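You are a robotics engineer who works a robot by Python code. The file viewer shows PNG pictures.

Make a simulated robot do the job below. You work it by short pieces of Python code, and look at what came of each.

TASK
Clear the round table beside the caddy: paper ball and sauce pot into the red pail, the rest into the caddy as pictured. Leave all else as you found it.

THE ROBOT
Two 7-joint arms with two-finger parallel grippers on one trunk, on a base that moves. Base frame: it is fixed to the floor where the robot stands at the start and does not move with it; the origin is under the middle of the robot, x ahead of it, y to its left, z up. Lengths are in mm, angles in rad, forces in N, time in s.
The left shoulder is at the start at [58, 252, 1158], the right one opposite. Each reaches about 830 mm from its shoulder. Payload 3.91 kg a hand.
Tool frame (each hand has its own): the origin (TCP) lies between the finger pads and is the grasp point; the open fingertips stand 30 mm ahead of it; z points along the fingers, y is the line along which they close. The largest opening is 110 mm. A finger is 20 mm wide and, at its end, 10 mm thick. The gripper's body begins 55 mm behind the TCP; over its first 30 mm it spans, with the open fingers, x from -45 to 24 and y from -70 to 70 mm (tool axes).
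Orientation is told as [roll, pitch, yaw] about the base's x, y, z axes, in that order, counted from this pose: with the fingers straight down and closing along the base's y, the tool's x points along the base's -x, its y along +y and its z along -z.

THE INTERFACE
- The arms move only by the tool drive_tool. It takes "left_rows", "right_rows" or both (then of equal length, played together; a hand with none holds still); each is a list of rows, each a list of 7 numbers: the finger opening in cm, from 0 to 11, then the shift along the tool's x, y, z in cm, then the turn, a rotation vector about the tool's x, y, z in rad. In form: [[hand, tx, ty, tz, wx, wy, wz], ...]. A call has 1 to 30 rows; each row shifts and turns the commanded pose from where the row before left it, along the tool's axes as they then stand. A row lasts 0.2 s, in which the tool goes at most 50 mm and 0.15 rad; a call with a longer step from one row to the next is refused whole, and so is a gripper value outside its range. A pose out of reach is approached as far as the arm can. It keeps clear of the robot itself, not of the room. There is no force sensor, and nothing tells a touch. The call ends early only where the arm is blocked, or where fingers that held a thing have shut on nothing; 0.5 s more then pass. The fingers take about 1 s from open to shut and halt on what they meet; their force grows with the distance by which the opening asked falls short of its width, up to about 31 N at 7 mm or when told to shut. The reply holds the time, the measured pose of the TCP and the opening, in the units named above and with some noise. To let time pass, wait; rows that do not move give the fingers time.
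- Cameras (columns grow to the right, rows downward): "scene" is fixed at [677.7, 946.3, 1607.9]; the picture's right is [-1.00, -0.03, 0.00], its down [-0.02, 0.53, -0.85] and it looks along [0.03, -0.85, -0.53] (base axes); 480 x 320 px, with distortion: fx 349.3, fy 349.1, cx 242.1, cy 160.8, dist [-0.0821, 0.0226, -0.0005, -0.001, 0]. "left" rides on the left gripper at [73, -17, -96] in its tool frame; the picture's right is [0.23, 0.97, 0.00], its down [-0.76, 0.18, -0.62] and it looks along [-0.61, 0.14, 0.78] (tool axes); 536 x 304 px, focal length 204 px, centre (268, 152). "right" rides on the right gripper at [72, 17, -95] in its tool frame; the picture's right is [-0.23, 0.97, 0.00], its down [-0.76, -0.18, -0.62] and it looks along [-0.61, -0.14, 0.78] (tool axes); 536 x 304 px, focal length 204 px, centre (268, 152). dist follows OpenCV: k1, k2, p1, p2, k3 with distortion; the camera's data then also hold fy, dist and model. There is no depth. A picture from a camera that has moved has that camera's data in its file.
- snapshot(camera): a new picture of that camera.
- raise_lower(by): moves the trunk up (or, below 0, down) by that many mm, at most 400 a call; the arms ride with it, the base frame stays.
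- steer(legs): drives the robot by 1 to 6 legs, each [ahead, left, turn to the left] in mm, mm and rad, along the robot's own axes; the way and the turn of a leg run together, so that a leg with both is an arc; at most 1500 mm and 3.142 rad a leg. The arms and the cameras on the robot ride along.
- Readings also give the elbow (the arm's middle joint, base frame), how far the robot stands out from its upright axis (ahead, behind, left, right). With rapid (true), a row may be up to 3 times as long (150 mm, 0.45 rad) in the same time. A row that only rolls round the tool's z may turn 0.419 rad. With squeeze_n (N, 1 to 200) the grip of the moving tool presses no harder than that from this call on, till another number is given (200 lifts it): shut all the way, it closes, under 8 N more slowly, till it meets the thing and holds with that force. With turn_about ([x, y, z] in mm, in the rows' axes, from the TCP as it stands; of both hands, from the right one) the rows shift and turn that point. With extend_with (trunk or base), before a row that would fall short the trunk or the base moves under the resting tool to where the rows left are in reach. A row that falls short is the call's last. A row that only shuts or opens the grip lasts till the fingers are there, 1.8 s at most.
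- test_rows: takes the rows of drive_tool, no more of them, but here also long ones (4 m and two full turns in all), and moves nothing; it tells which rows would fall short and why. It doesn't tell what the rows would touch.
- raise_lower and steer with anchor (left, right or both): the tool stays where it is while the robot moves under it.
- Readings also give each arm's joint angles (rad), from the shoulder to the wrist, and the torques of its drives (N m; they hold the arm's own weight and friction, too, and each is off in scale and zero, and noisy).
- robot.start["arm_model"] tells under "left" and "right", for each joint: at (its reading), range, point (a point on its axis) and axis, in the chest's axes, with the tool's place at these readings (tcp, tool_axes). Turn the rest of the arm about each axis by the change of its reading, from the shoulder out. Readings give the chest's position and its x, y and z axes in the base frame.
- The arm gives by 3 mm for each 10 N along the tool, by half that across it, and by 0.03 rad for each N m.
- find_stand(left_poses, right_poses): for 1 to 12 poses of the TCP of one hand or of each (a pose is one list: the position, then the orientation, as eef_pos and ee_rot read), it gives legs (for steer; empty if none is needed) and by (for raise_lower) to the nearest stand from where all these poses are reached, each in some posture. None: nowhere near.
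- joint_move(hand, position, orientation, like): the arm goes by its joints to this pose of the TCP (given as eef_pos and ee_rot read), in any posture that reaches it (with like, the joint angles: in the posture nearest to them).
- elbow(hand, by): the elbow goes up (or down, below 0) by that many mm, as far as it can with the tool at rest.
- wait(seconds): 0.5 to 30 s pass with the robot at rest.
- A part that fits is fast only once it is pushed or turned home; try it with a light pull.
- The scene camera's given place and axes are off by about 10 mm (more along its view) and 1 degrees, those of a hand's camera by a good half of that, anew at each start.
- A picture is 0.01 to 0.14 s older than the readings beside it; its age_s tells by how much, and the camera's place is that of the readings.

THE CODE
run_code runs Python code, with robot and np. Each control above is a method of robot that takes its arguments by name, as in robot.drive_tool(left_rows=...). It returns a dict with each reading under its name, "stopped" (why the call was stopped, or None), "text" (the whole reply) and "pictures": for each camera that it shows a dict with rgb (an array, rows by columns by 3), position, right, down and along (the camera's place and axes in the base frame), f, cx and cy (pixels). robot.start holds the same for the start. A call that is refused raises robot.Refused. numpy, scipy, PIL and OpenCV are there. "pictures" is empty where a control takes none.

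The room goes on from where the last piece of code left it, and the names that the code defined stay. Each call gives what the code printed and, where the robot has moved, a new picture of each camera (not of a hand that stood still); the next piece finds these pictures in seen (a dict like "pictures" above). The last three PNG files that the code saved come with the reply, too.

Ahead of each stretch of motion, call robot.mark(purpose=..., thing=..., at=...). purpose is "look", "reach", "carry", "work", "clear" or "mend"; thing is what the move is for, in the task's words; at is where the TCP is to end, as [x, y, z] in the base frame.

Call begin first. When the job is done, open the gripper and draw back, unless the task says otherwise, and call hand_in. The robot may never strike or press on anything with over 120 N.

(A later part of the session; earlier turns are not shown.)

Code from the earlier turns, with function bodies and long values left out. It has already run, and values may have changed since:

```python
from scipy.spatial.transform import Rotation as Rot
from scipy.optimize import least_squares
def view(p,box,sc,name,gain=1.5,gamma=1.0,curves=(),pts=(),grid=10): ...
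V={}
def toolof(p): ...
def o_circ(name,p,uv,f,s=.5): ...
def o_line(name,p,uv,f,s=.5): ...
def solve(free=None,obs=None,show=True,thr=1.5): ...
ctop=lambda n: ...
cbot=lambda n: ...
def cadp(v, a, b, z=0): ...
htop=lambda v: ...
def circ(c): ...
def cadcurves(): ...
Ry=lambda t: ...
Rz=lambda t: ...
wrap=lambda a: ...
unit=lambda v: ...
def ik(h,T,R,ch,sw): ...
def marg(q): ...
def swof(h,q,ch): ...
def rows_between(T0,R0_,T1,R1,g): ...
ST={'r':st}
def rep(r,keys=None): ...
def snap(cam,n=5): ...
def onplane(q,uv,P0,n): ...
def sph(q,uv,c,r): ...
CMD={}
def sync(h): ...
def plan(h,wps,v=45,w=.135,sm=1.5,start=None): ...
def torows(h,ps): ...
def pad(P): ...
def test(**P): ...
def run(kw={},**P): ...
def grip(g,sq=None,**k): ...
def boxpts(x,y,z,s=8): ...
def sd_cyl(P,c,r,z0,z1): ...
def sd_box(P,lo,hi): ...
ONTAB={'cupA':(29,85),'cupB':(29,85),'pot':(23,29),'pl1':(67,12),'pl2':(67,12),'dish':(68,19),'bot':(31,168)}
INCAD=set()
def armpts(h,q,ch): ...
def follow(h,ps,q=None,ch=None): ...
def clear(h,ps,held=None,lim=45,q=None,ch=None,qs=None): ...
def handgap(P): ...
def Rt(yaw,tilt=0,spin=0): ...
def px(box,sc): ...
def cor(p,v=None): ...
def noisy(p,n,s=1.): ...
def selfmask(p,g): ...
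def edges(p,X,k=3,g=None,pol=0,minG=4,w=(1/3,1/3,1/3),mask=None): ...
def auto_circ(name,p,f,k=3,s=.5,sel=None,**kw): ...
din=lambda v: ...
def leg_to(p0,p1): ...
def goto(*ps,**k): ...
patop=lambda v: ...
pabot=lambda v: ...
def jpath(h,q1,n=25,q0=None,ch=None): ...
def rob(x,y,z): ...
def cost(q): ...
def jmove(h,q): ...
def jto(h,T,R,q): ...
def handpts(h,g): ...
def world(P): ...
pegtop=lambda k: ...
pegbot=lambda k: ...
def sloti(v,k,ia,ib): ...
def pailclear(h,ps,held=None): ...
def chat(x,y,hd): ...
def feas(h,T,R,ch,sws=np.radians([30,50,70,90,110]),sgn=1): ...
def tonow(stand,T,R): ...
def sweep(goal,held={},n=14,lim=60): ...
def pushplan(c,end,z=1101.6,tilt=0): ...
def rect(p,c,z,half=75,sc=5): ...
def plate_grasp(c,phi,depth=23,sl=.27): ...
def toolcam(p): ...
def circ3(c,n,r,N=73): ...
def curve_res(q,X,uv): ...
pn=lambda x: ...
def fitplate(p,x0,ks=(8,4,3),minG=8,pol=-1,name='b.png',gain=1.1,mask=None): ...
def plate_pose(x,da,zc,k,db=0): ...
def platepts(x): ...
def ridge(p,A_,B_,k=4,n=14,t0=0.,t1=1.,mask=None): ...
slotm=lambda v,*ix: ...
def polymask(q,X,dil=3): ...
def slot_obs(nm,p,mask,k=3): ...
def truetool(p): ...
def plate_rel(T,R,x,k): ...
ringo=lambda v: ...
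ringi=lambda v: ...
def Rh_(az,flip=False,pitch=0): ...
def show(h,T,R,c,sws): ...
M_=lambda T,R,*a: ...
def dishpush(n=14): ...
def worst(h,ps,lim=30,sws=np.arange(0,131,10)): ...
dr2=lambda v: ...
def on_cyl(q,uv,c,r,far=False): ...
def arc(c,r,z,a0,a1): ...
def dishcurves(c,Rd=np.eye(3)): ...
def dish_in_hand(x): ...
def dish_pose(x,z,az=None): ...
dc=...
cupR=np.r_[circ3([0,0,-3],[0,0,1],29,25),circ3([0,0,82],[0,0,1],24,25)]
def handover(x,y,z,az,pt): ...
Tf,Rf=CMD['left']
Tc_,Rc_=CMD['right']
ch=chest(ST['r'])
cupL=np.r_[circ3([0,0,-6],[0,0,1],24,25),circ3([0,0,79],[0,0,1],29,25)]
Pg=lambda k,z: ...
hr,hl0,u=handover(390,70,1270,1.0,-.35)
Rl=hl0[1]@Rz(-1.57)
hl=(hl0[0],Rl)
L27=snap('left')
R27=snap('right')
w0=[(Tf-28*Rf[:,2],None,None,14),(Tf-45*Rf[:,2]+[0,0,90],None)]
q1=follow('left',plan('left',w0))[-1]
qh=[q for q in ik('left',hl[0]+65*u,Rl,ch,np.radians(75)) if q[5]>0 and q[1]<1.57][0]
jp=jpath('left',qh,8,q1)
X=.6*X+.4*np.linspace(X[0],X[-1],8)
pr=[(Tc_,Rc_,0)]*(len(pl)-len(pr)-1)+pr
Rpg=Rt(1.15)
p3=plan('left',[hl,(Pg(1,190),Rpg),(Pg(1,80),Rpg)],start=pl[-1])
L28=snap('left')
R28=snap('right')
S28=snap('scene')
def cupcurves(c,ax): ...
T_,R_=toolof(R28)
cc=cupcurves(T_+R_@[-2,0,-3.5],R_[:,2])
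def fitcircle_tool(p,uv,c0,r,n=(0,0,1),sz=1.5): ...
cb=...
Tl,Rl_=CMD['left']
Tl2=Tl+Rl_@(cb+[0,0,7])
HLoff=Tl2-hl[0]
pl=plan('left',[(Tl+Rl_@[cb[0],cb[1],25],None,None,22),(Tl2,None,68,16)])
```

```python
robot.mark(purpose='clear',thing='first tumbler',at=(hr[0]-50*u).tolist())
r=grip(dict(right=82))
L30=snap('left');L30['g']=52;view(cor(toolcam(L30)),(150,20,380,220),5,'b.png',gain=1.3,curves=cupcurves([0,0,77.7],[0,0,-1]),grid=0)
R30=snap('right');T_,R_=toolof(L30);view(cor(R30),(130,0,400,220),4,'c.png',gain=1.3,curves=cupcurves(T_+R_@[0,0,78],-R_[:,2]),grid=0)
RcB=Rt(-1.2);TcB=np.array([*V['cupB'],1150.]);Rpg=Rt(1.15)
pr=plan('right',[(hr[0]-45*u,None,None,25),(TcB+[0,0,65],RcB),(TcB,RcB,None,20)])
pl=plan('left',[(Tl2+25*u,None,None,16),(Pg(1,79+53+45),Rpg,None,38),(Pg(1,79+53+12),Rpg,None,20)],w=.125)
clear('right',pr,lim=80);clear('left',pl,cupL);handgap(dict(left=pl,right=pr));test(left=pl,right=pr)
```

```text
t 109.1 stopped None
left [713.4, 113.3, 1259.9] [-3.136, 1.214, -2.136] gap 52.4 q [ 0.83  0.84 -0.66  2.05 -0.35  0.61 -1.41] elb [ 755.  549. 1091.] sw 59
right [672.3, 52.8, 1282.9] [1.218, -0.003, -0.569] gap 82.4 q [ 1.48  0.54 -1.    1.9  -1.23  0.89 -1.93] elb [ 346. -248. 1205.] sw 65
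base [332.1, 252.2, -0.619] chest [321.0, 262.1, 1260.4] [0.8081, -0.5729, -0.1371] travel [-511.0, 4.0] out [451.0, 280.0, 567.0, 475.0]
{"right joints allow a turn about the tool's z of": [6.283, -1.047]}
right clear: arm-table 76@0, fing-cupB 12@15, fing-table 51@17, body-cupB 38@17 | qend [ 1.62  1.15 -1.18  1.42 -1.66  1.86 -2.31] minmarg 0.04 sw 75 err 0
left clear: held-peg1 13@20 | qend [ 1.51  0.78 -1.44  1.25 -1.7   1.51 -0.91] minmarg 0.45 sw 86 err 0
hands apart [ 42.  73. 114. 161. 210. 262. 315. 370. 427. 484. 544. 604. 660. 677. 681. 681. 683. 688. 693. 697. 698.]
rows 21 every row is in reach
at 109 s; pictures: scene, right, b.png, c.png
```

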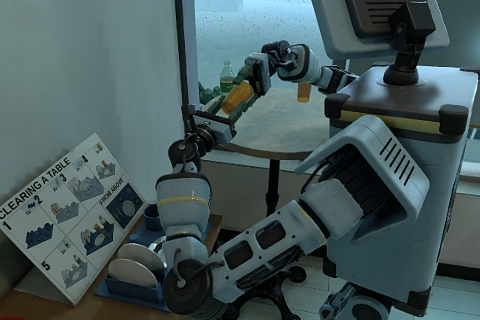

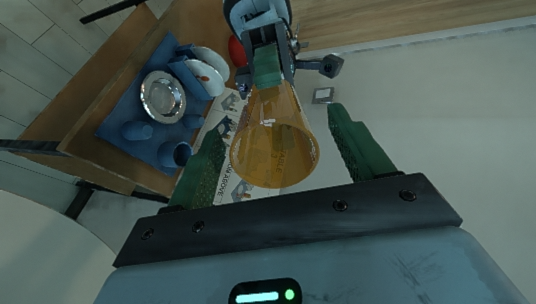

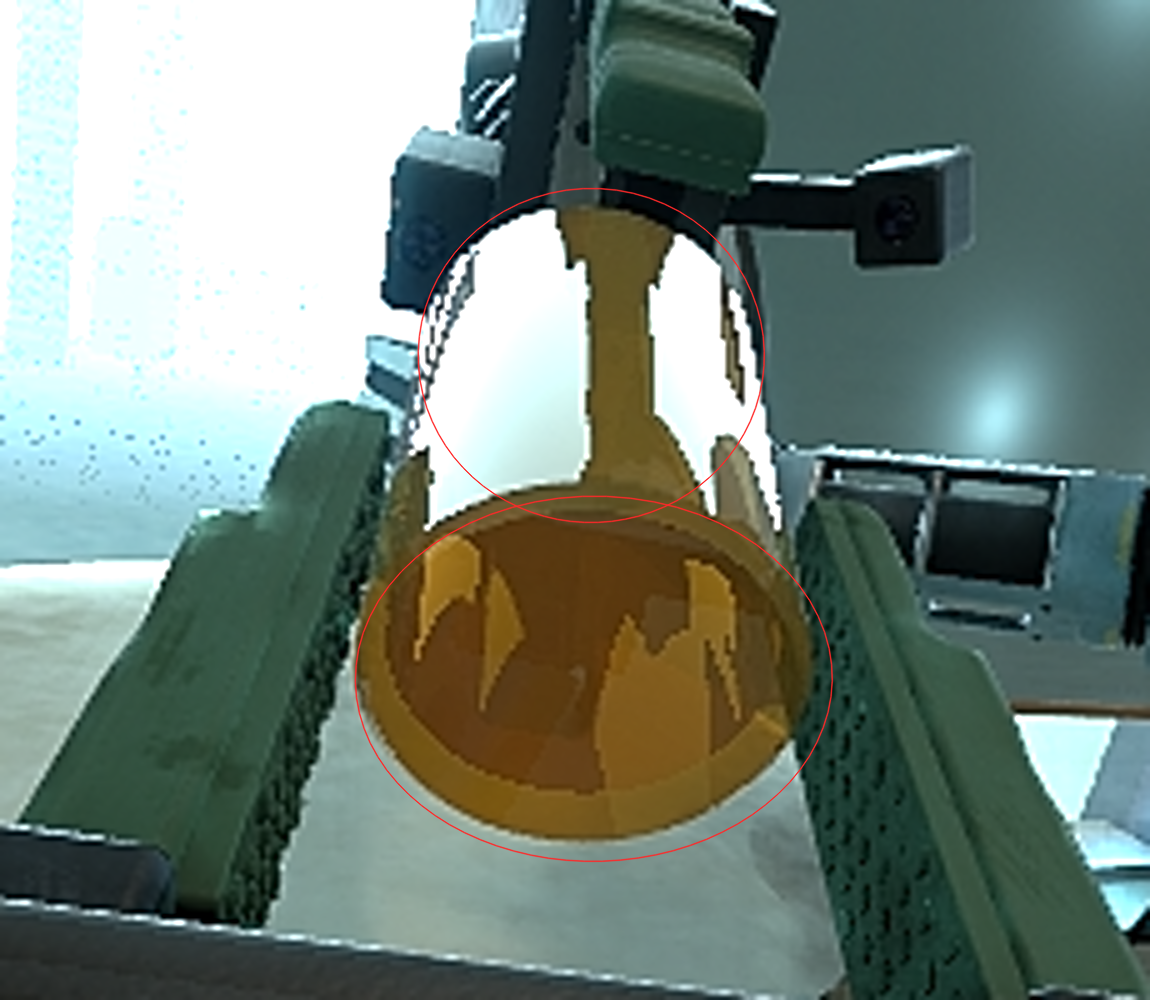

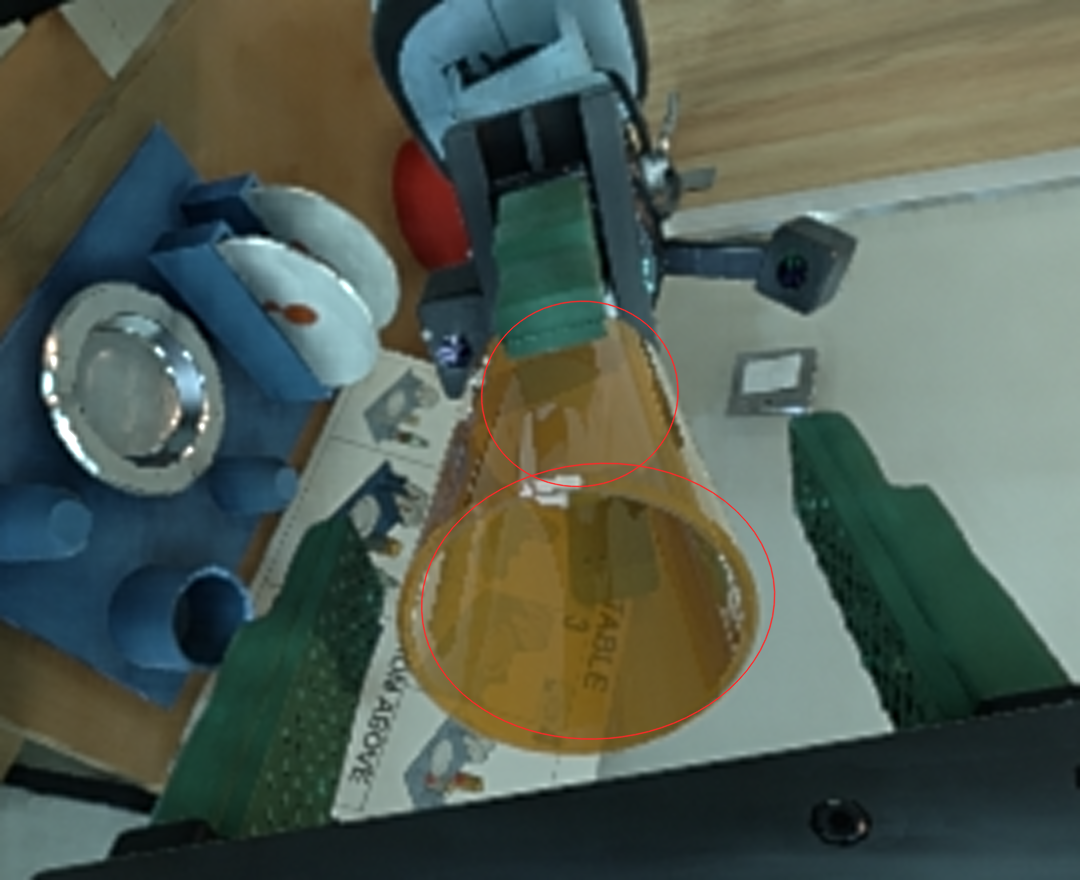

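```python
robot.mark(purpose='carry',thing='first tumbler',at=Pg(1,81).tolist())
pl=plan('left',[(Tl2+25*u,None,None,16),(Pg(1,81+53+45),Rpg,None,38),(Pg(1,81+53+12),Rpg,None,20)],w=.125)
assert test(left=pl,right=pr)
r=run(left=pl,right=pr)
L31=snap('left');L31['g']=52;R31=snap('right');R31['g']=82;S31=snap('scene',8)
T_,R_=toolof(L31);cc=cupcurves(T_+R_@[0,0,80],-R_[:,2])
view(cor(L31),(170,20,370,220),6,'b.png',gain=2,curves=[circ(pegtop(1)(V)),circ(pegbot(1)(V))],grid=0)
view(cor(S31),(80,170,220,290),8,'a.png',gain=2,curves=cc,grid=0)
view(cor(R31),(130,30,400,220),3,'c.png',gain=1.3,curves=[circ(ctop('cupB')(V)),circ(cbot('cupB')(V))],grid=0)
```

```text
rows 21 every row is in reach
t 113.7 stopped None
left [983.8, 228.5, 1000.4] [0.005, 0.0, 1.152] gap 52.4 q [ 1.5   0.78 -1.42  1.24 -1.71  1.53 -0.92] elb [ 814.  487. 1208.] sw 85
right [420.0, -421.2, 1151.2] [0.001, -0.005, -1.205] gap 82.4 q [ 1.74  1.16 -1.36  1.42 -1.6   1.81 -2.3 ] elb [ 149. -285. 1270.] sw 80
base [332.1, 252.2, -0.619] chest [320.8, 262.3, 1260.5] [0.8082, -0.573, -0.1362] travel [-511.0, 4.0] out [607.0, 280.0, 534.0, 611.0]
{"left joints allow a turn about the tool's z of": [2.094, -3.84], "right joints allow a turn about the tool's z of": [5.236, -0.698]}
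at 114 s; pictures: scene, right, left, b.png, a.png, c.png
```

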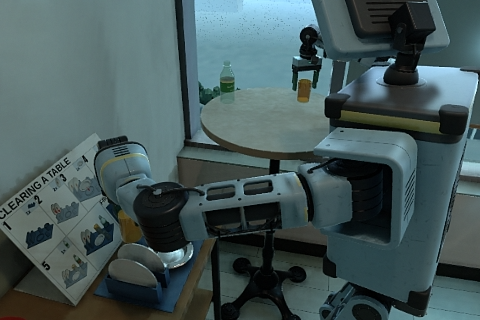

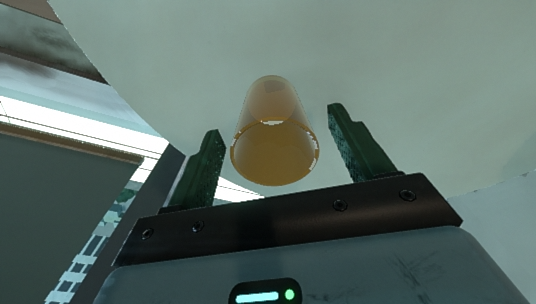

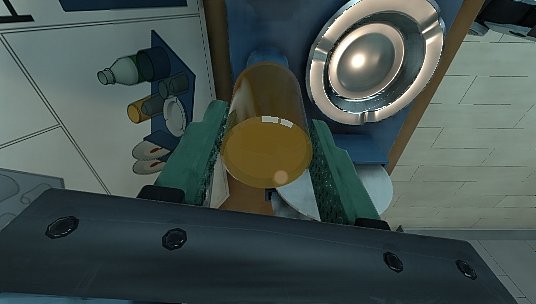

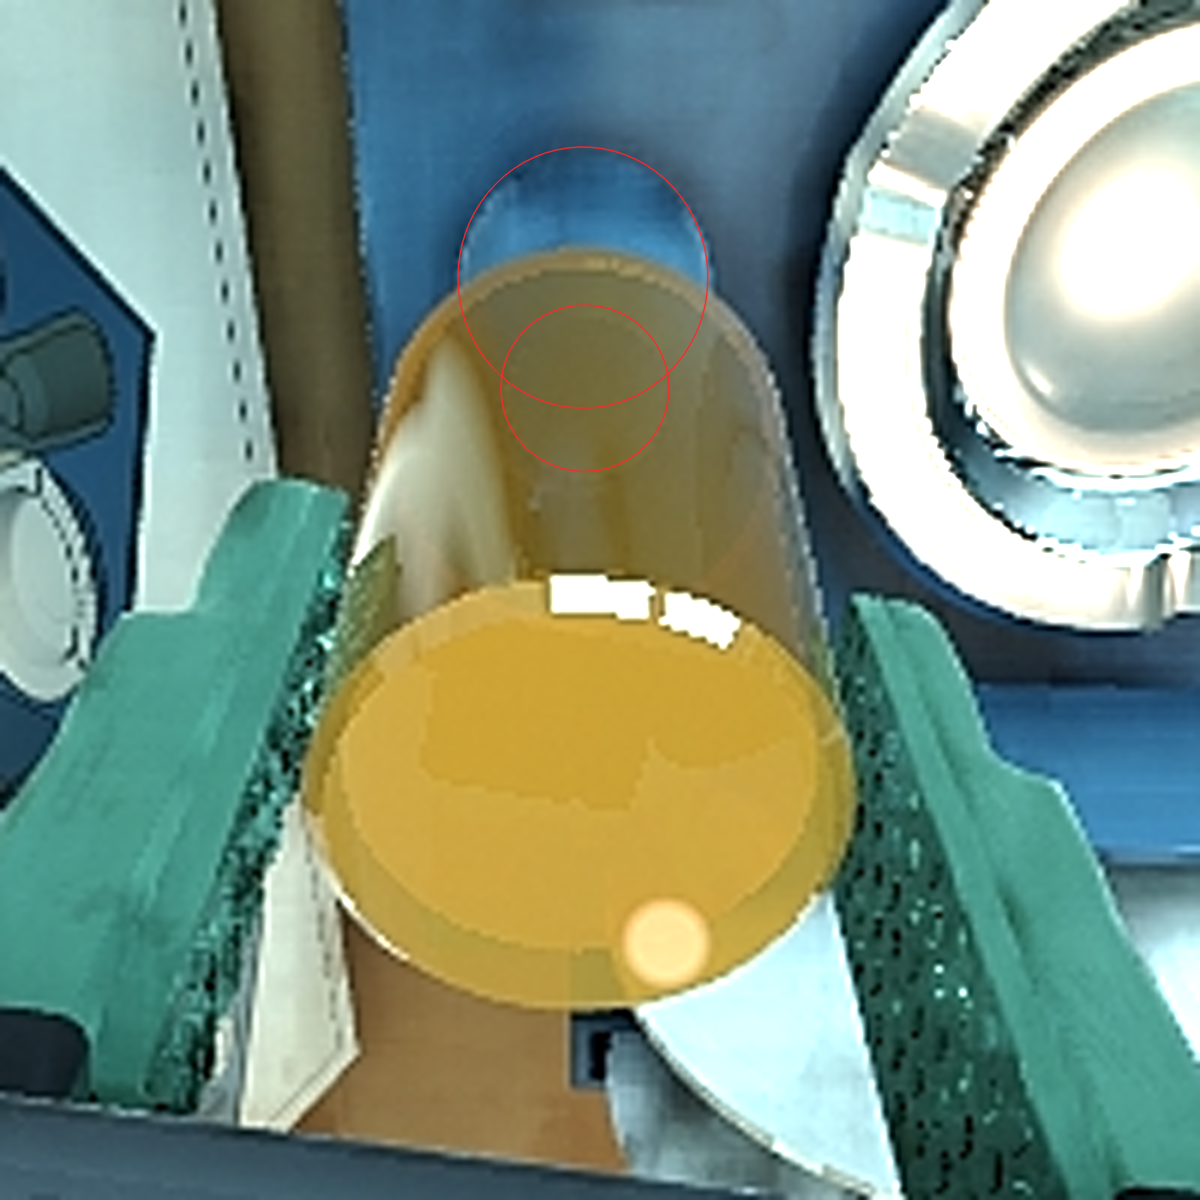

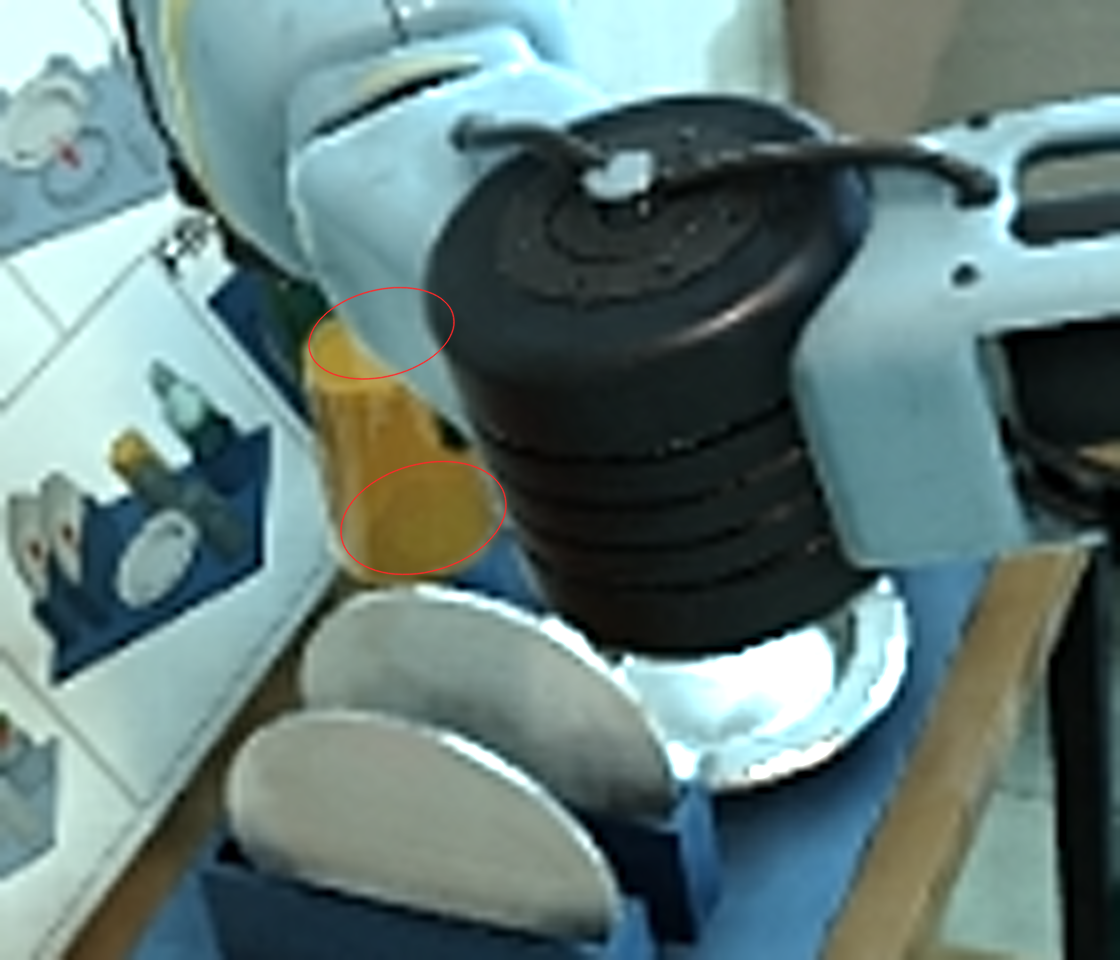

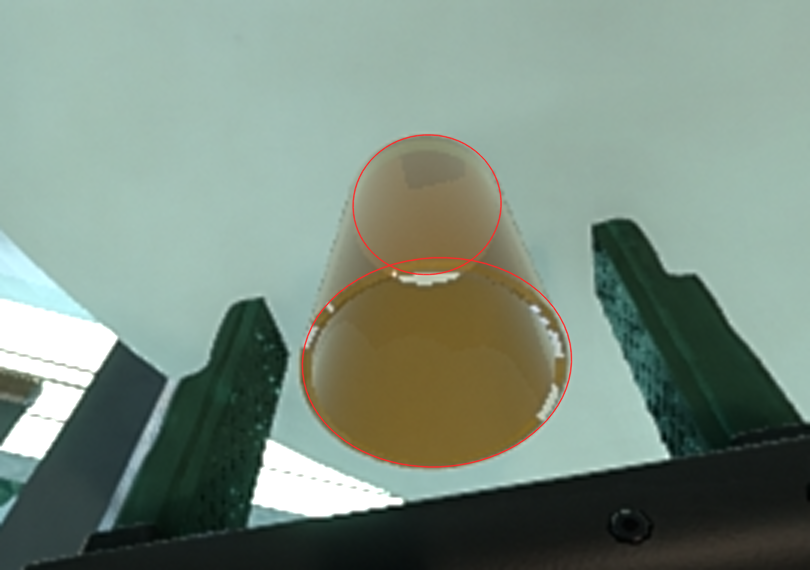

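```python
def fitcup(p,eb,er,g=52.4):
    q=cor(toolcam(p))
    def F(x):
        ax=unit([x[3],x[4],1]);return np.r_[curve_res(q,circ3(x[:3],ax,x[5],181),eb)/.5,curve_res(q,circ3(x[:3]+84.7*ax,ax,28.7,181),er)/.5,(x[5]-24)/.25,(x[1]+(30-x[2])*x[4])/.7]
    s=least_squares(F,[0,0,-4,0,0,24.]);print('cup in hand',s.x.round(3).tolist(),'rms %.2f'%(np.sqrt(np.mean(s.fun**2))*.5));return s.x
f=px((170,20),6)
xc=fitcup(L31,f([(303,790),(320,715),(380,640),(470,592),(790,660),(845,735),(858,795),(825,895),(730,975),(580,1010),(440,978),(345,895)]),f([(400,365),(440,305),(500,265),(580,247),(660,262),(725,305),(765,365)]))
def cup_pose(x,k,z,R0_):
    ax=unit([x[3],x[4],1]);v=np.cross(ax,[0,0,1]);R=R0_@Rot.from_rotvec(v).as_matrix();return Pg(k,z)-R@(x[:3]+84.7*ax),R
noisy(L31,'L31');o_circ('L31_peg',L31,f([(465,250),(500,185),(580,150),(665,180),(703,245)]),pegbot(1))
o_line('L31_back',L31,f([(342,5),(357,200),(373,400)]),lambda v:(cadp(v,0,v['cadd'][1]),cadp(v,300,v['cadd'][1])))
solve(free=['n_L31'],obs=['L31']);T_,R_=truetool(L31);print(T_-CMD['left'][0],cup_pose(xc,1,65,Rpg)[0]-T_)
view(cor(L31),(280,0,480,150),6,'b.png',gain=1.3,curves=dishcurves(cadp(V,*V['ring'][:2]))[:2],grid=0)
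```

```text
cup in hand [-1.778, -0.694, -1.811, -0.027, 0.01, 24.162] rms 0.37
n_L31 [0.2, -0.8, 0.5, 0.0, 0.0, 0.0] +- [0.4, 0.7, 0.9, 0.0, 0.0, 0.0]
{}
[ 0.22  2.69 -2.24] [-1.58 -4.08  4.18]
at 114 s; pictures: b.png
```

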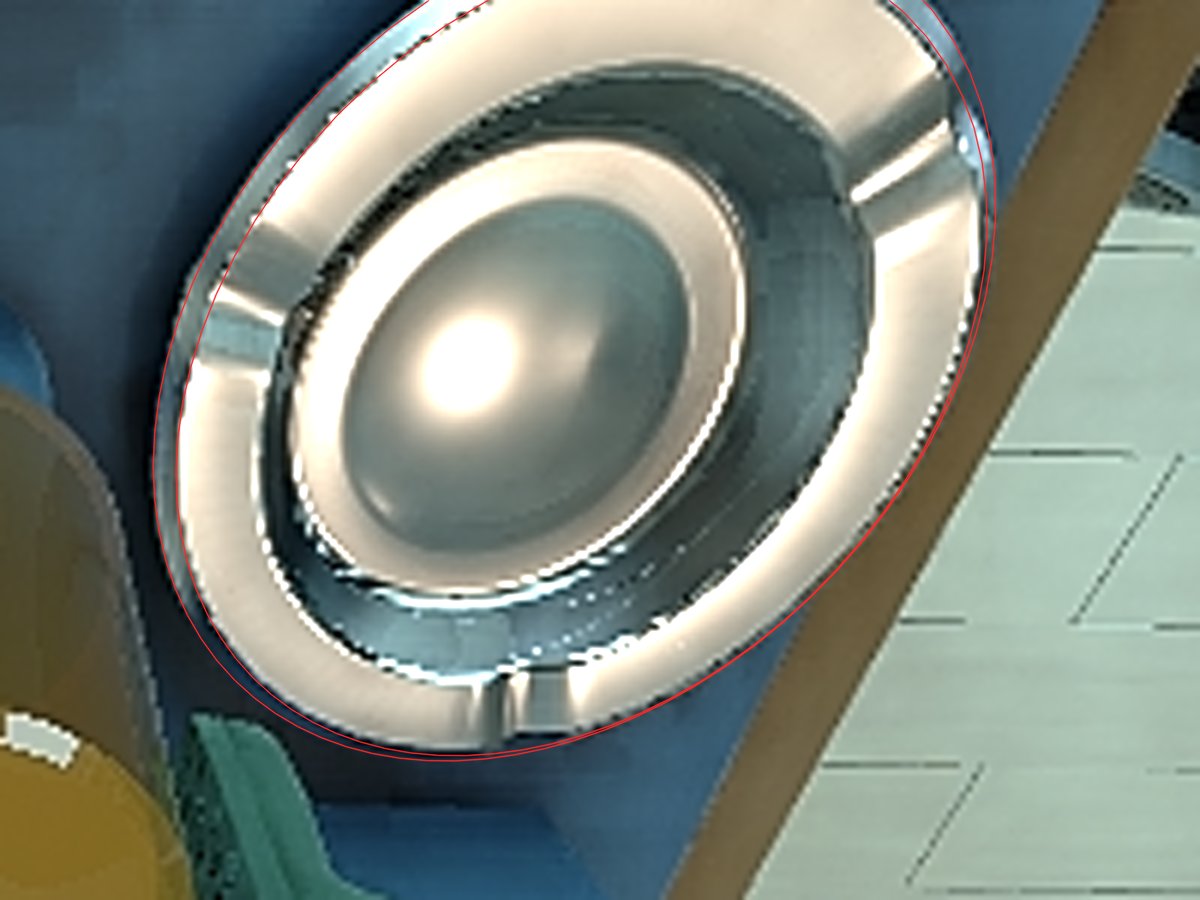

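```python
print(ST['r']['left_eef_pos']-CMD['left'][0])
CMD['left']=(np.r_[T_[:2],(T_[2]+ST['r']['left_eef_pos'][2])/2],CMD['left'][1]);tq0=np.array(ST['r']['left_joint torques'])
pl=plan('left',[(*cup_pose(xc,1,48,Rpg),None,14),(*cup_pose(xc,1,15,Rpg),None,18),(*cup_pose(xc,1,1,Rpg),None,9)]);clear('left',pl)
assert np.linalg.norm(pl[-1][0]-T_)<70
if test(left=pl):
    r=run(left=pl);print(r['left_eef_pos']-CMD['left'][0],np.array(r['left_joint torques'])-tq0)
    L32=snap('left');L32['g']=52;view(cor(L32),(170,20,370,220),5,'b.png',gain=2,curves=cupcurves(Pg(1,0),[0,0,1]),grid=0)
```

```text
[0.92 2.32 0.22]
left clear: fing-peg1 -0@5, body-plate0 27@5, fing-ring 42@5 | qend [ 1.39  0.75 -1.43  1.19 -1.74  1.39 -0.94] minmarg 0.50 sw 87 err 0
rows 6 every row is in reach
t 115.2 stopped None
left [981.6, 223.8, 940.5] [-0.006, 0.026, 1.153] gap 52.4 q [ 1.4   0.75 -1.43  1.18 -1.74  1.4  -0.94] elb [ 808.  476. 1180.] sw 86
right [420.2, -421.1, 1151.4] [0.001, -0.005, -1.205] gap 82.4 q [ 1.74  1.16 -1.36  1.42 -1.6   1.81 -2.3 ] elb [ 149. -285. 1270.] sw 80
base [332.1, 252.2, -0.619] chest [320.8, 262.3, 1260.5] [0.8082, -0.573, -0.1361] travel [-511.0, 4.0] out [608.0, 280.0, 524.0, 611.0]
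{"left joints allow a turn about the tool's z of": [1.92, -4.014]}
[ 0.08 -0.99  2.39] [ 0.25 -0.49  0.14 -0.68 -0.09 -0.17 -0.09]
at 115 s; pictures: scene, left, b.png
```

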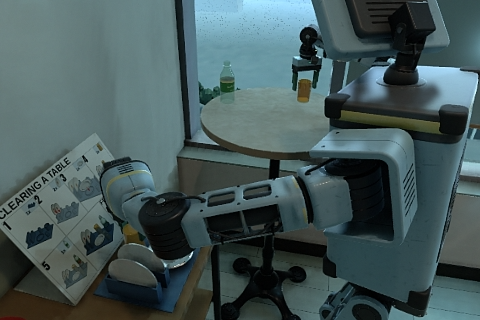

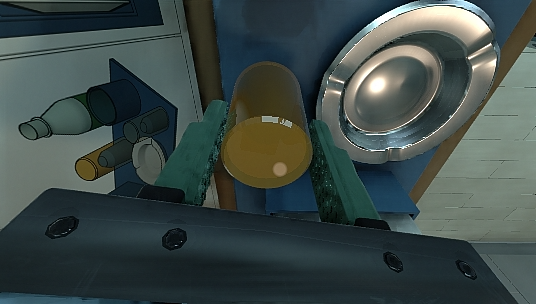

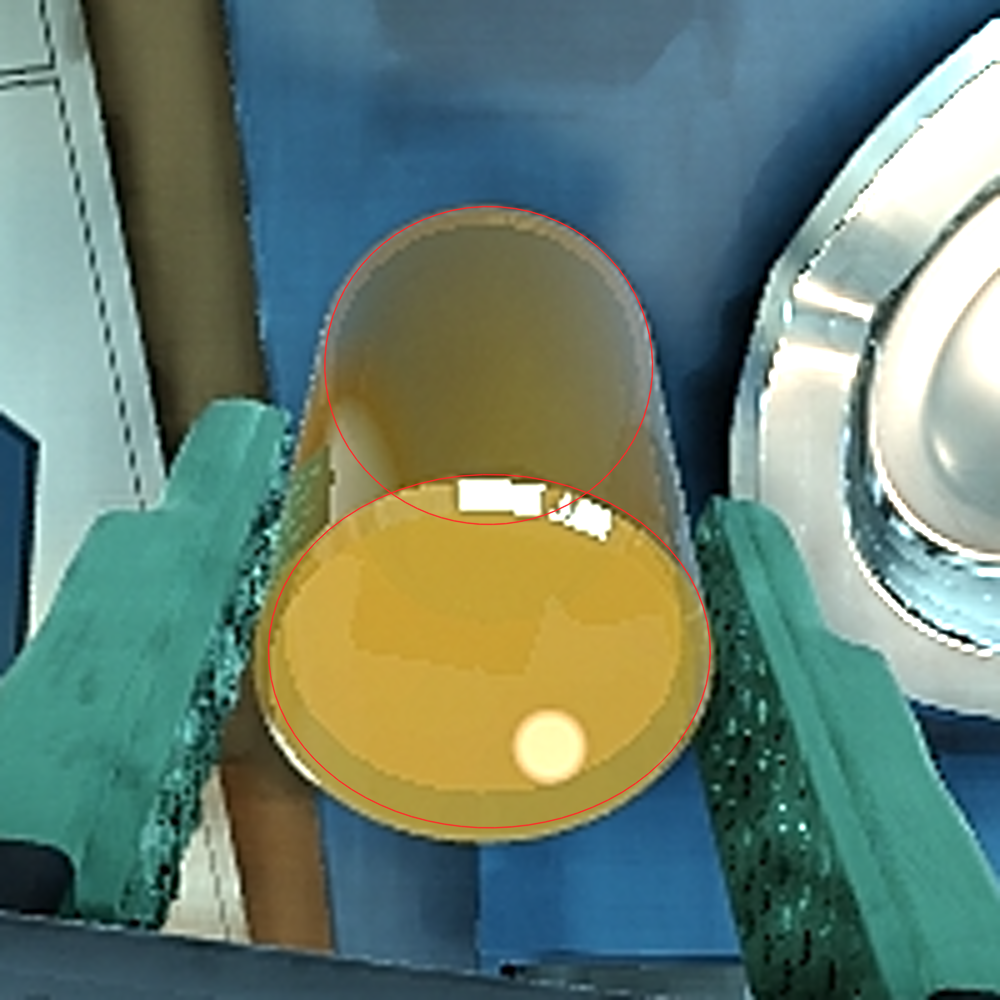

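```python
Tl,Rl_=CMD['left']
robot.mark(purpose='clear',thing='first tumbler',at=(Tl+[0,0,50]).tolist())
r=grip(dict(left=74,right=0),sq=20);assert 53<r['right_finger_gap']<59
INCAD.add('cup1');ONTAB.pop('cupB',None)
L33=snap('left');L33['g']=74;view(cor(L33),(170,20,370,220),4,'a.png',gain=2,curves=cupcurves(Pg(1,0),[0,0,1]),grid=0)
Tl2=hl[0]-4*u+[.2,1.5,0]
pr=plan('right',[(TcB+[0,0,30],None,None,20),hr],w=.125)
pl=plan('left',[(Tl+[0,0,45],None,None,22),(Tl+[0,0,85],None,None,35),(Tl2+65*u,Rl),(Tl2+35*u,None,None,22),(Tl2,None,None,14)])
print(len(pr),len(pl));clear('left',pl);clear('right',pr,cupR,lim=90);handgap(dict(left=pl,right=pr))
from scipy.spatial import cKDTree
PP,_=pad(dict(left=pl,right=pr));dd_=[cKDTree(np.concatenate(handpts('left',a[2]))@a[1].T+a[0]).query(cupR@b[1].T+b[0])[0].min() for a,b in zip(PP['left'],PP['right'])];print(np.round(dd_))
ok=test(left=pl,right=pr) and min(dd_)>8 and len(pl)>=len(pr)+3
if ok:
    robot.mark(purpose='carry',thing='second tumbler',at=hr[0].tolist());r=run(left=pl,right=pr)
    L34=snap('left');L34['g']=74;view(cor(toolcam(L34)),(150,20,380,220),5,'b.png',gain=1.3,curves=cupcurves([0,0,79],[0,0,-1]),grid=0)
```

```text
t 116.7 stopped None
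left [981.6, 223.8, 940.5] [-0.01, 0.03, 1.152] gap 74.1 q [ 1.4   0.75 -1.43  1.19 -1.74  1.4  -0.94] elb [ 806.  478. 1180.] sw 86
right [420.1, -421.1, 1151.1] [0.001, -0.005, -1.205] gap 57.3 q [ 1.74  1.16 -1.36  1.42 -1.6   1.81 -2.3 ] elb [ 149. -285. 1270.] sw 80
base [332.1, 252.2, -0.619] chest [320.8, 262.2, 1260.5] [0.8082, -0.5729, -0.1363] travel [-511.0, 4.0] out [607.0, 280.0, 525.0, 611.0]
{"left joints allow a turn about the tool's z of": [1.92, -4.014], "right joints allow a turn about the tool's z of": [5.236, -0.698]}
16 23
left clear: fing-poster 45@0, fing-peg1 7@0, fing-ring 41@0, body-plate0 29@0, body-peg1 45@0 | qend [ 0.88  0.86 -0.73  2.06 -0.28  0.58 -1.48] minmarg 0.45 sw 62 err 0
right clear: fing-table 58@0, held-table 6@0 | qend [ 1.55  0.58 -1.09  1.91 -1.16  0.82 -1.96] minmarg 0.15 sw 70 err 0
hands apart [711. 708. 686. 649. 614. 581. 550. 516. 470. 413. 357. 301. 247. 195. 145. 116. 100.  86.  69.  52.  40.  32.  30.]
[734. 731. 703. 656. 609. 565. 523. 481. 422. 362. 304. 248. 194. 144.  93.  63.  47.  32.  17.  12.  12.  13.  13.]
rows 23 every row is in reach
t 121.6 stopped None
left [708.1, 110.9, 1262.3] [-3.14, 1.221, -2.145] gap 74.1 q [ 0.89  0.86 -0.74  2.05 -0.27  0.59 -1.47] elb [ 763.  553. 1102.] sw 62
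right [671.4, 51.4, 1282.3] [1.214, 0.001, -0.576] gap 57.3 q [ 1.55  0.57 -1.1   1.91 -1.17  0.82 -1.96] elb [ 336. -255. 1226.] sw 70
base [332.1, 252.2, -0.619] chest [318.7, 262.7, 1260.6] [0.8084, -0.5731, -0.1341] travel [-511.0, 4.0] out [451.0, 280.0, 571.0, 484.0]
{"left joints allow a turn about the tool's z of": [2.269, -5.585], "right joints allow a turn about the tool's z of": [6.283, -1.047]}
at 122 s; pictures: scene, right, left, a.png, b.png
```

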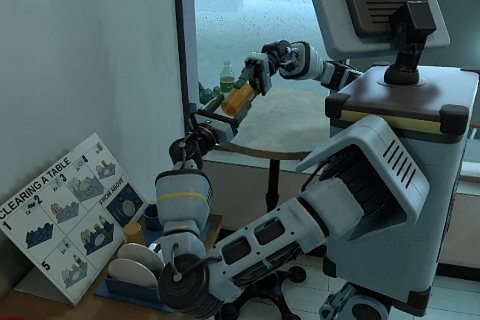

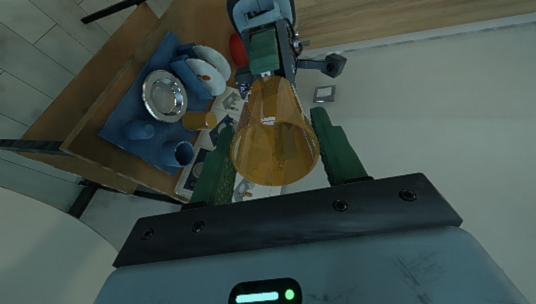

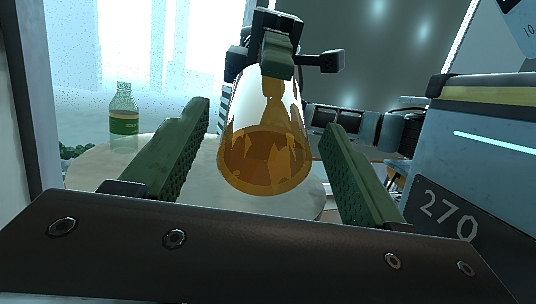

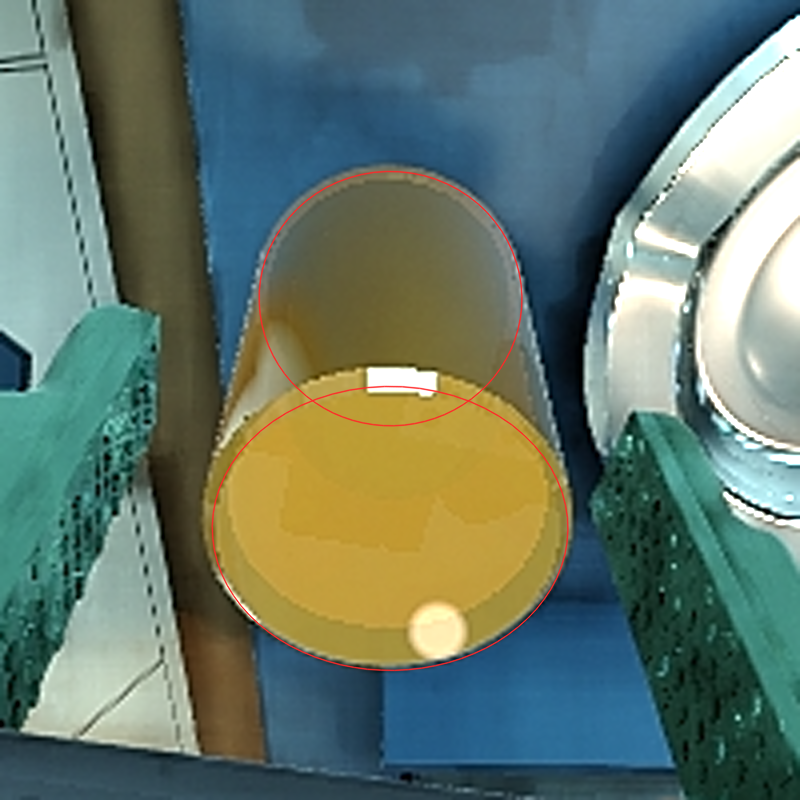

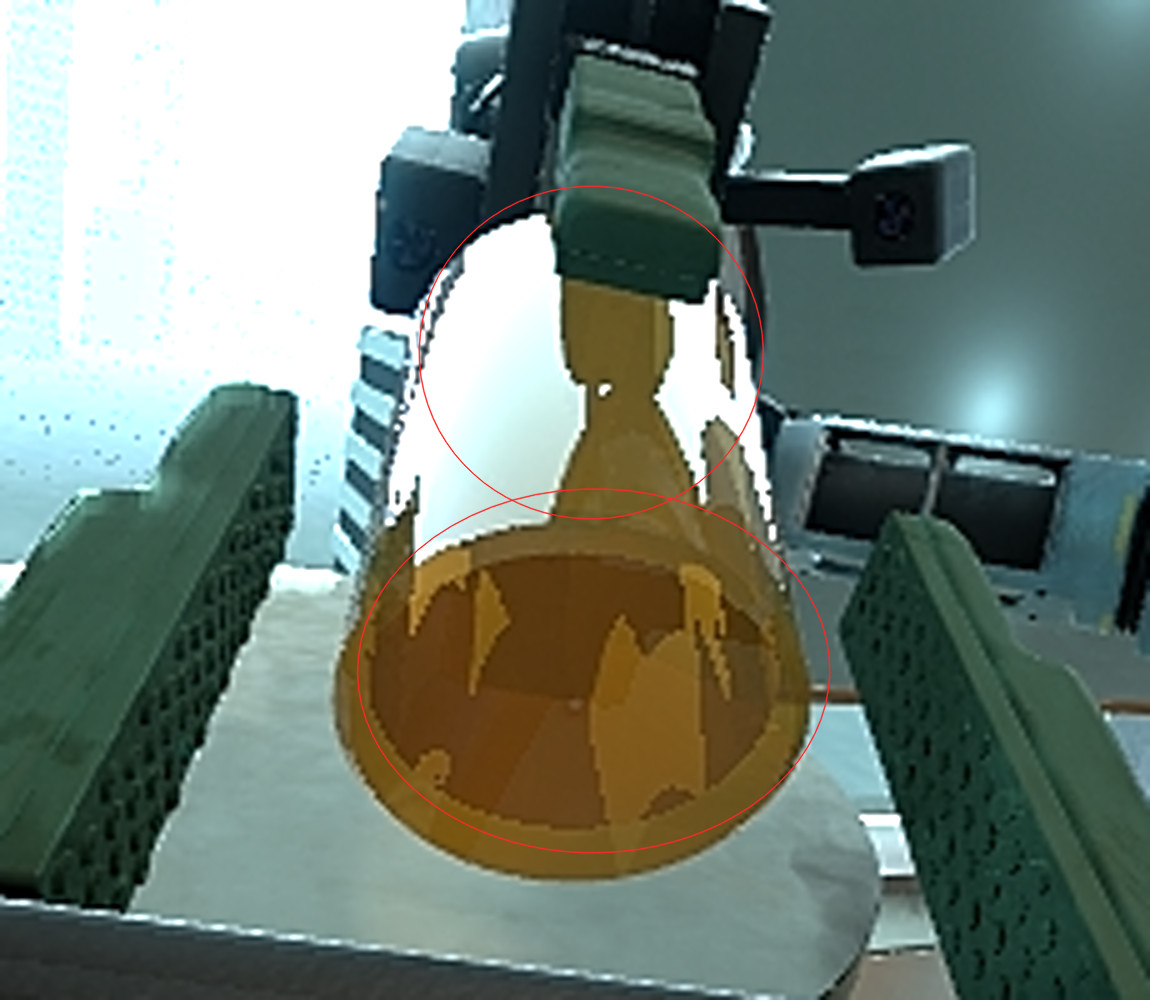

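```python
robot.mark(purpose='reach',thing='second tumbler',at=Tl2.tolist())
r=grip(dict(left=0),sq=20);assert 49<r['left_finger_gap']<55
robot.mark(purpose='clear',thing='second tumbler',at=(hr[0]-50*u).tolist())
r=grip(dict(right=82))
L35=snap('left',8);L35['g']=53;R35=snap('right',8);R35['g']=82
view(cor(L35),(95,70,155,160),12,'a.png',gain=1.,grid=10)
view(cor(L28),(110,60,170,150),12,'b.png',gain=1.,grid=10)
view(cor(R35),(130,50,240,180),9,'c.png',gain=1.8,curves=cupcurves(Pg(1,0),[0,0,1])+[circ(pegtop(0)(V)),circ(htop(V))],grid=0)
```

```text
t 123.1 stopped None
left [708.6, 110.9, 1262.3] [3.139, 1.22, -2.14] gap 52.0 q [ 0.88  0.86 -0.73  2.05 -0.28  0.58 -1.47] elb [ 759.  552. 1103.] sw 62
right [671.2, 51.6, 1282.3] [1.215, 0.004, -0.577] gap 57.3 q [ 1.55  0.58 -1.1   1.91 -1.17  0.82 -1.96] elb [ 336. -255. 1226.] sw 70
base [332.1, 252.2, -0.619] chest [318.8, 262.9, 1260.6] [0.8084, -0.5731, -0.1341] travel [-511.0, 4.0] out [451.0, 280.0, 572.0, 484.0]
{"left joints allow a turn about the tool's z of": [2.269, -5.585]}
t 123.6 stopped None
left [707.6, 110.9, 1262.0] [3.142, 1.222, -2.146] gap 51.9 q [ 0.89  0.86 -0.74  2.05 -0.28  0.59 -1.47] elb [ 761.  550. 1102.] sw 62
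right [673.0, 50.8, 1282.7] [1.217, -0.004, -0.571] gap 82.1 q [ 1.55  0.57 -1.09  1.9  -1.16  0.83 -1.98] elb [ 335. -255. 1225.] sw 70
base [332.1, 252.2, -0.619] chest [318.8, 262.8, 1260.6] [0.8084, -0.5731, -0.1341] travel [-511.0, 4.0] out [453.0, 280.0, 571.0, 483.0]
{"right joints allow a turn about the tool's z of": [6.283, -1.047]}
at 124 s; pictures: scene, right, left, a.png, b.png, c.png
```

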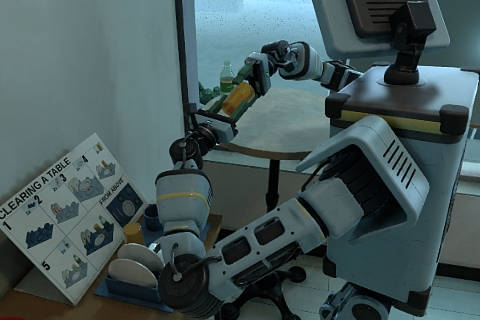

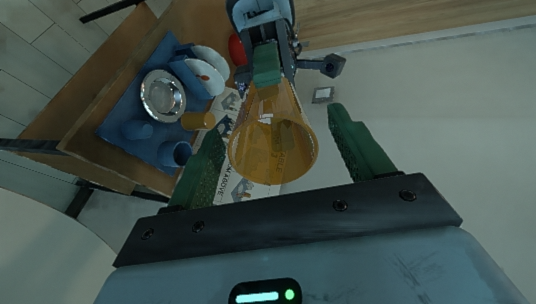

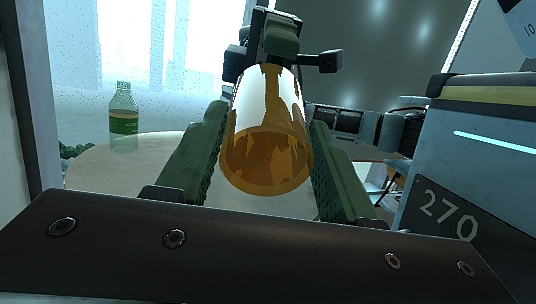

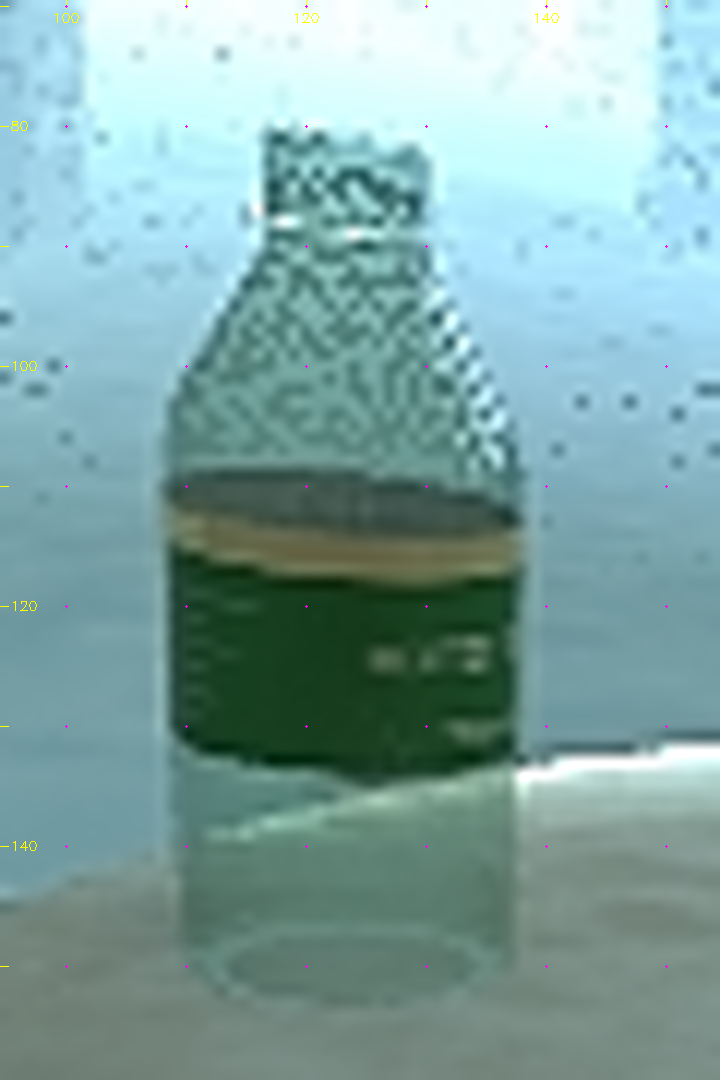

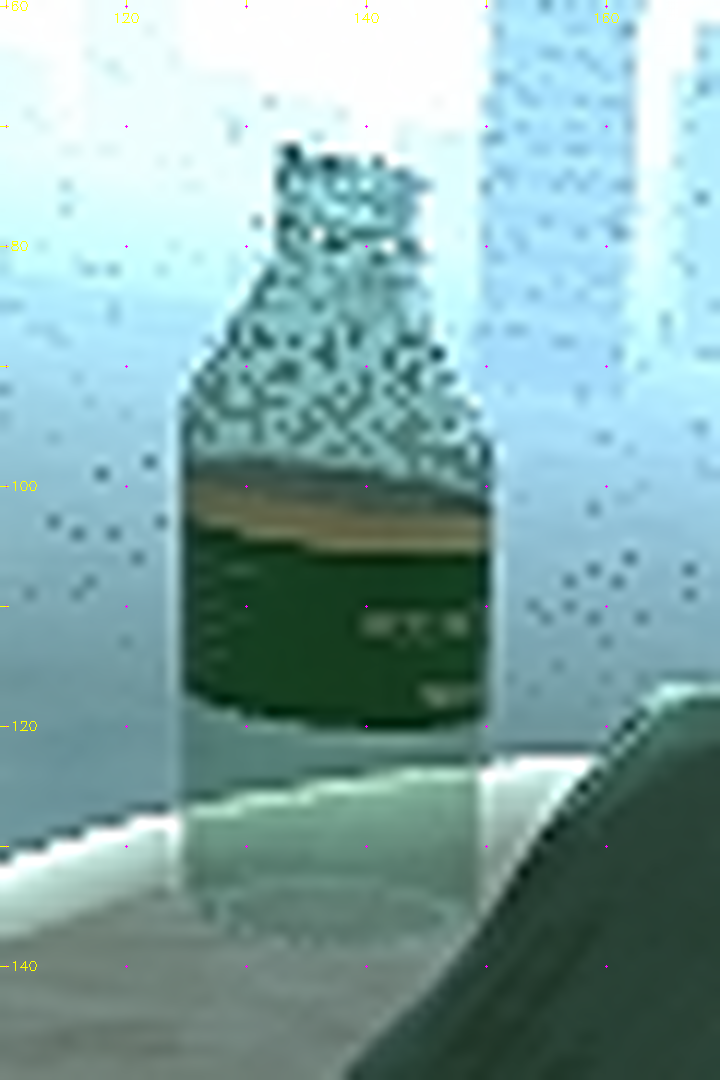

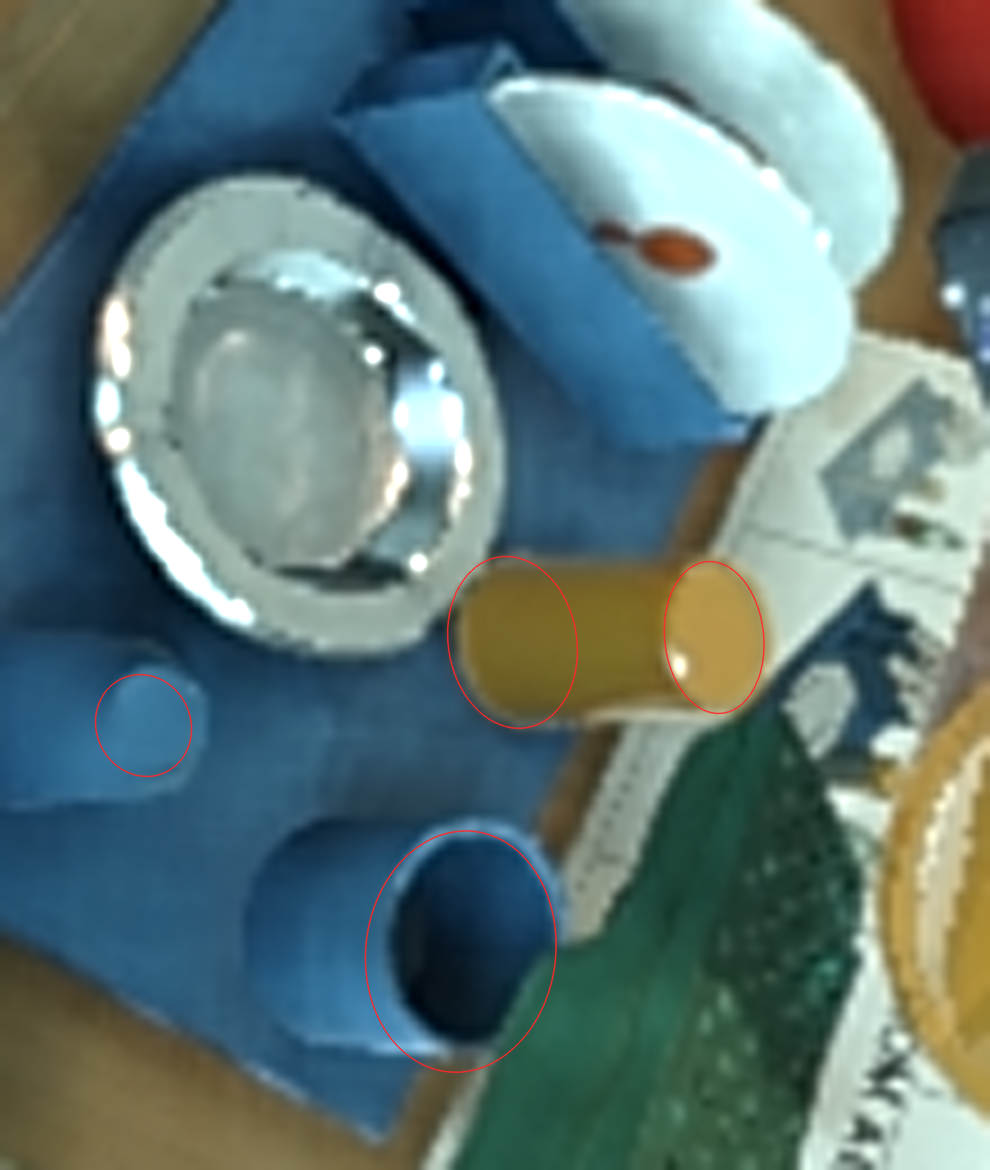

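```python
f=px((95,70),12)
print(on_cyl(cor(L35),f([(265,132),(431,148),(248,216),(446,237),(268,245),(430,260),(166,420),(522,470),(168,720),(518,760),(180,950),(515,960)]),V['bot'],1))
SE=[525,265,-.5];Rbt=Rt(-1.0);Tbt=np.array([*V['bot'],V['tab'][2]+154+30])
Tcar,Rcar=tonow(SE,Tbt+[0,0,55],Rbt)
pr=plan('right',[(hr[0]-45*u,None,None,25),(hr[0]-70*u,None,None),(Tcar,Rcar,60)])
Rpg=Rt(1.1);pl=plan('left',[(Tl2+25*u,None,None,16),(Pg(0,81+53+45)+4*Rpg[:,0],Rpg,None,38),(Pg(0,81+53+10)+4*Rpg[:,0],Rpg,None,20)],w=.125)
clear('right',pr,lim=80);clear('left',pl,cupL);handgap(dict(left=pl,right=pr))
M_=lambda T,R,*a:(*tonow(SE,T,R),*a);Hc=lambda z:cadp(V,*V['hold'][:2],z)
r2=plan('right',[M_(Tbt,Rbt),M_(Tbt+[0,0,25],Rbt),M_(Hc(420),Rt(-.6)),M_(Hc(184),Rt(-.6))],start=pr[-1]);test(right=pr+r2)
if test(left=pl,right=pr):
    robot.mark(purpose='carry',thing='second tumbler',at=Pg(0,81).tolist());r=run(left=pl,right=pr)
    L36=snap('left');L36['g']=52;S36=snap('scene',8)
    view(cor(L36),(170,20,370,220),6,'b.png',gain=2,curves=[circ(pegbot(0)(V)),cadcurves()[0]],grid=0)
```

```text
[[ -2.92   9.64 166.28]
 [174.58  16.13 168.12]
 [ -2.65  12.47 150.51]
 [174.34  18.56 151.78]
 [ -2.93   9.52 145.63]
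 [174.59  15.97 146.94]
 [ -1.37  25.66 110.66]
 [173.08  31.51 107.72]
 [ -1.25  26.87  51.58]
 [173.09  31.39  46.2 ]
 [ -1.32  26.17   3.2 ]
 [173.11  31.25   1.05]]
right clear:  | qend [ 2.17  0.83 -1.6   0.91 -1.52  2.01 -2.55] minmarg 0.00 sw 81 err 0
left clear: held-peg0 11@20 | qend [ 1.66  0.64 -1.71  1.62 -1.62  1.41 -0.43] minmarg 0.46 sw 95 err 0
hands apart [ 40.  69. 107. 151. 192. 234. 276. 321. 367. 415. 463. 505. 538. 556. 557. 553. 549. 545. 547. 551. 553.]
rows 36 right hand would fall short: row 28, 29, 30 (row 28: the arm would meet the other arm; short by 60.0 mm and 0.0 rad; the last pose is in reach with the trunk moved by -50.0 mm; with extend_with the robot looks for a place from which the rows are in reach)
rows 21 every row is in reach
t 128.4 stopped None
left [833.3, 129.5, 999.3] [-0.003, 0.001, 1.099] gap 51.9 q [ 1.66  0.64 -1.71  1.63 -1.62  1.41 -0.43] elb [ 815.  438. 1241.] sw 95
right [459.0, -430.8, 1308.4] [0.0, 0.002, -1.123] gap 59.9 q [ 2.25  0.84 -1.77  0.94 -1.41  1.96 -2.55] elb [ 229. -264. 1377.] sw 87
base [332.1, 252.2, -0.619] chest [319.7, 261.8, 1260.0] [0.808, -0.5728, -0.1379] travel [-511.0, 4.0] out [549.0, 280.0, 498.0, 555.0]
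{"left joints allow a turn about the tool's z of": [2.443, -3.316], "right joints allow a turn about the tool's z of": [5.585, -0.349]}
at 128 s; pictures: scene, right, left, b.png
```

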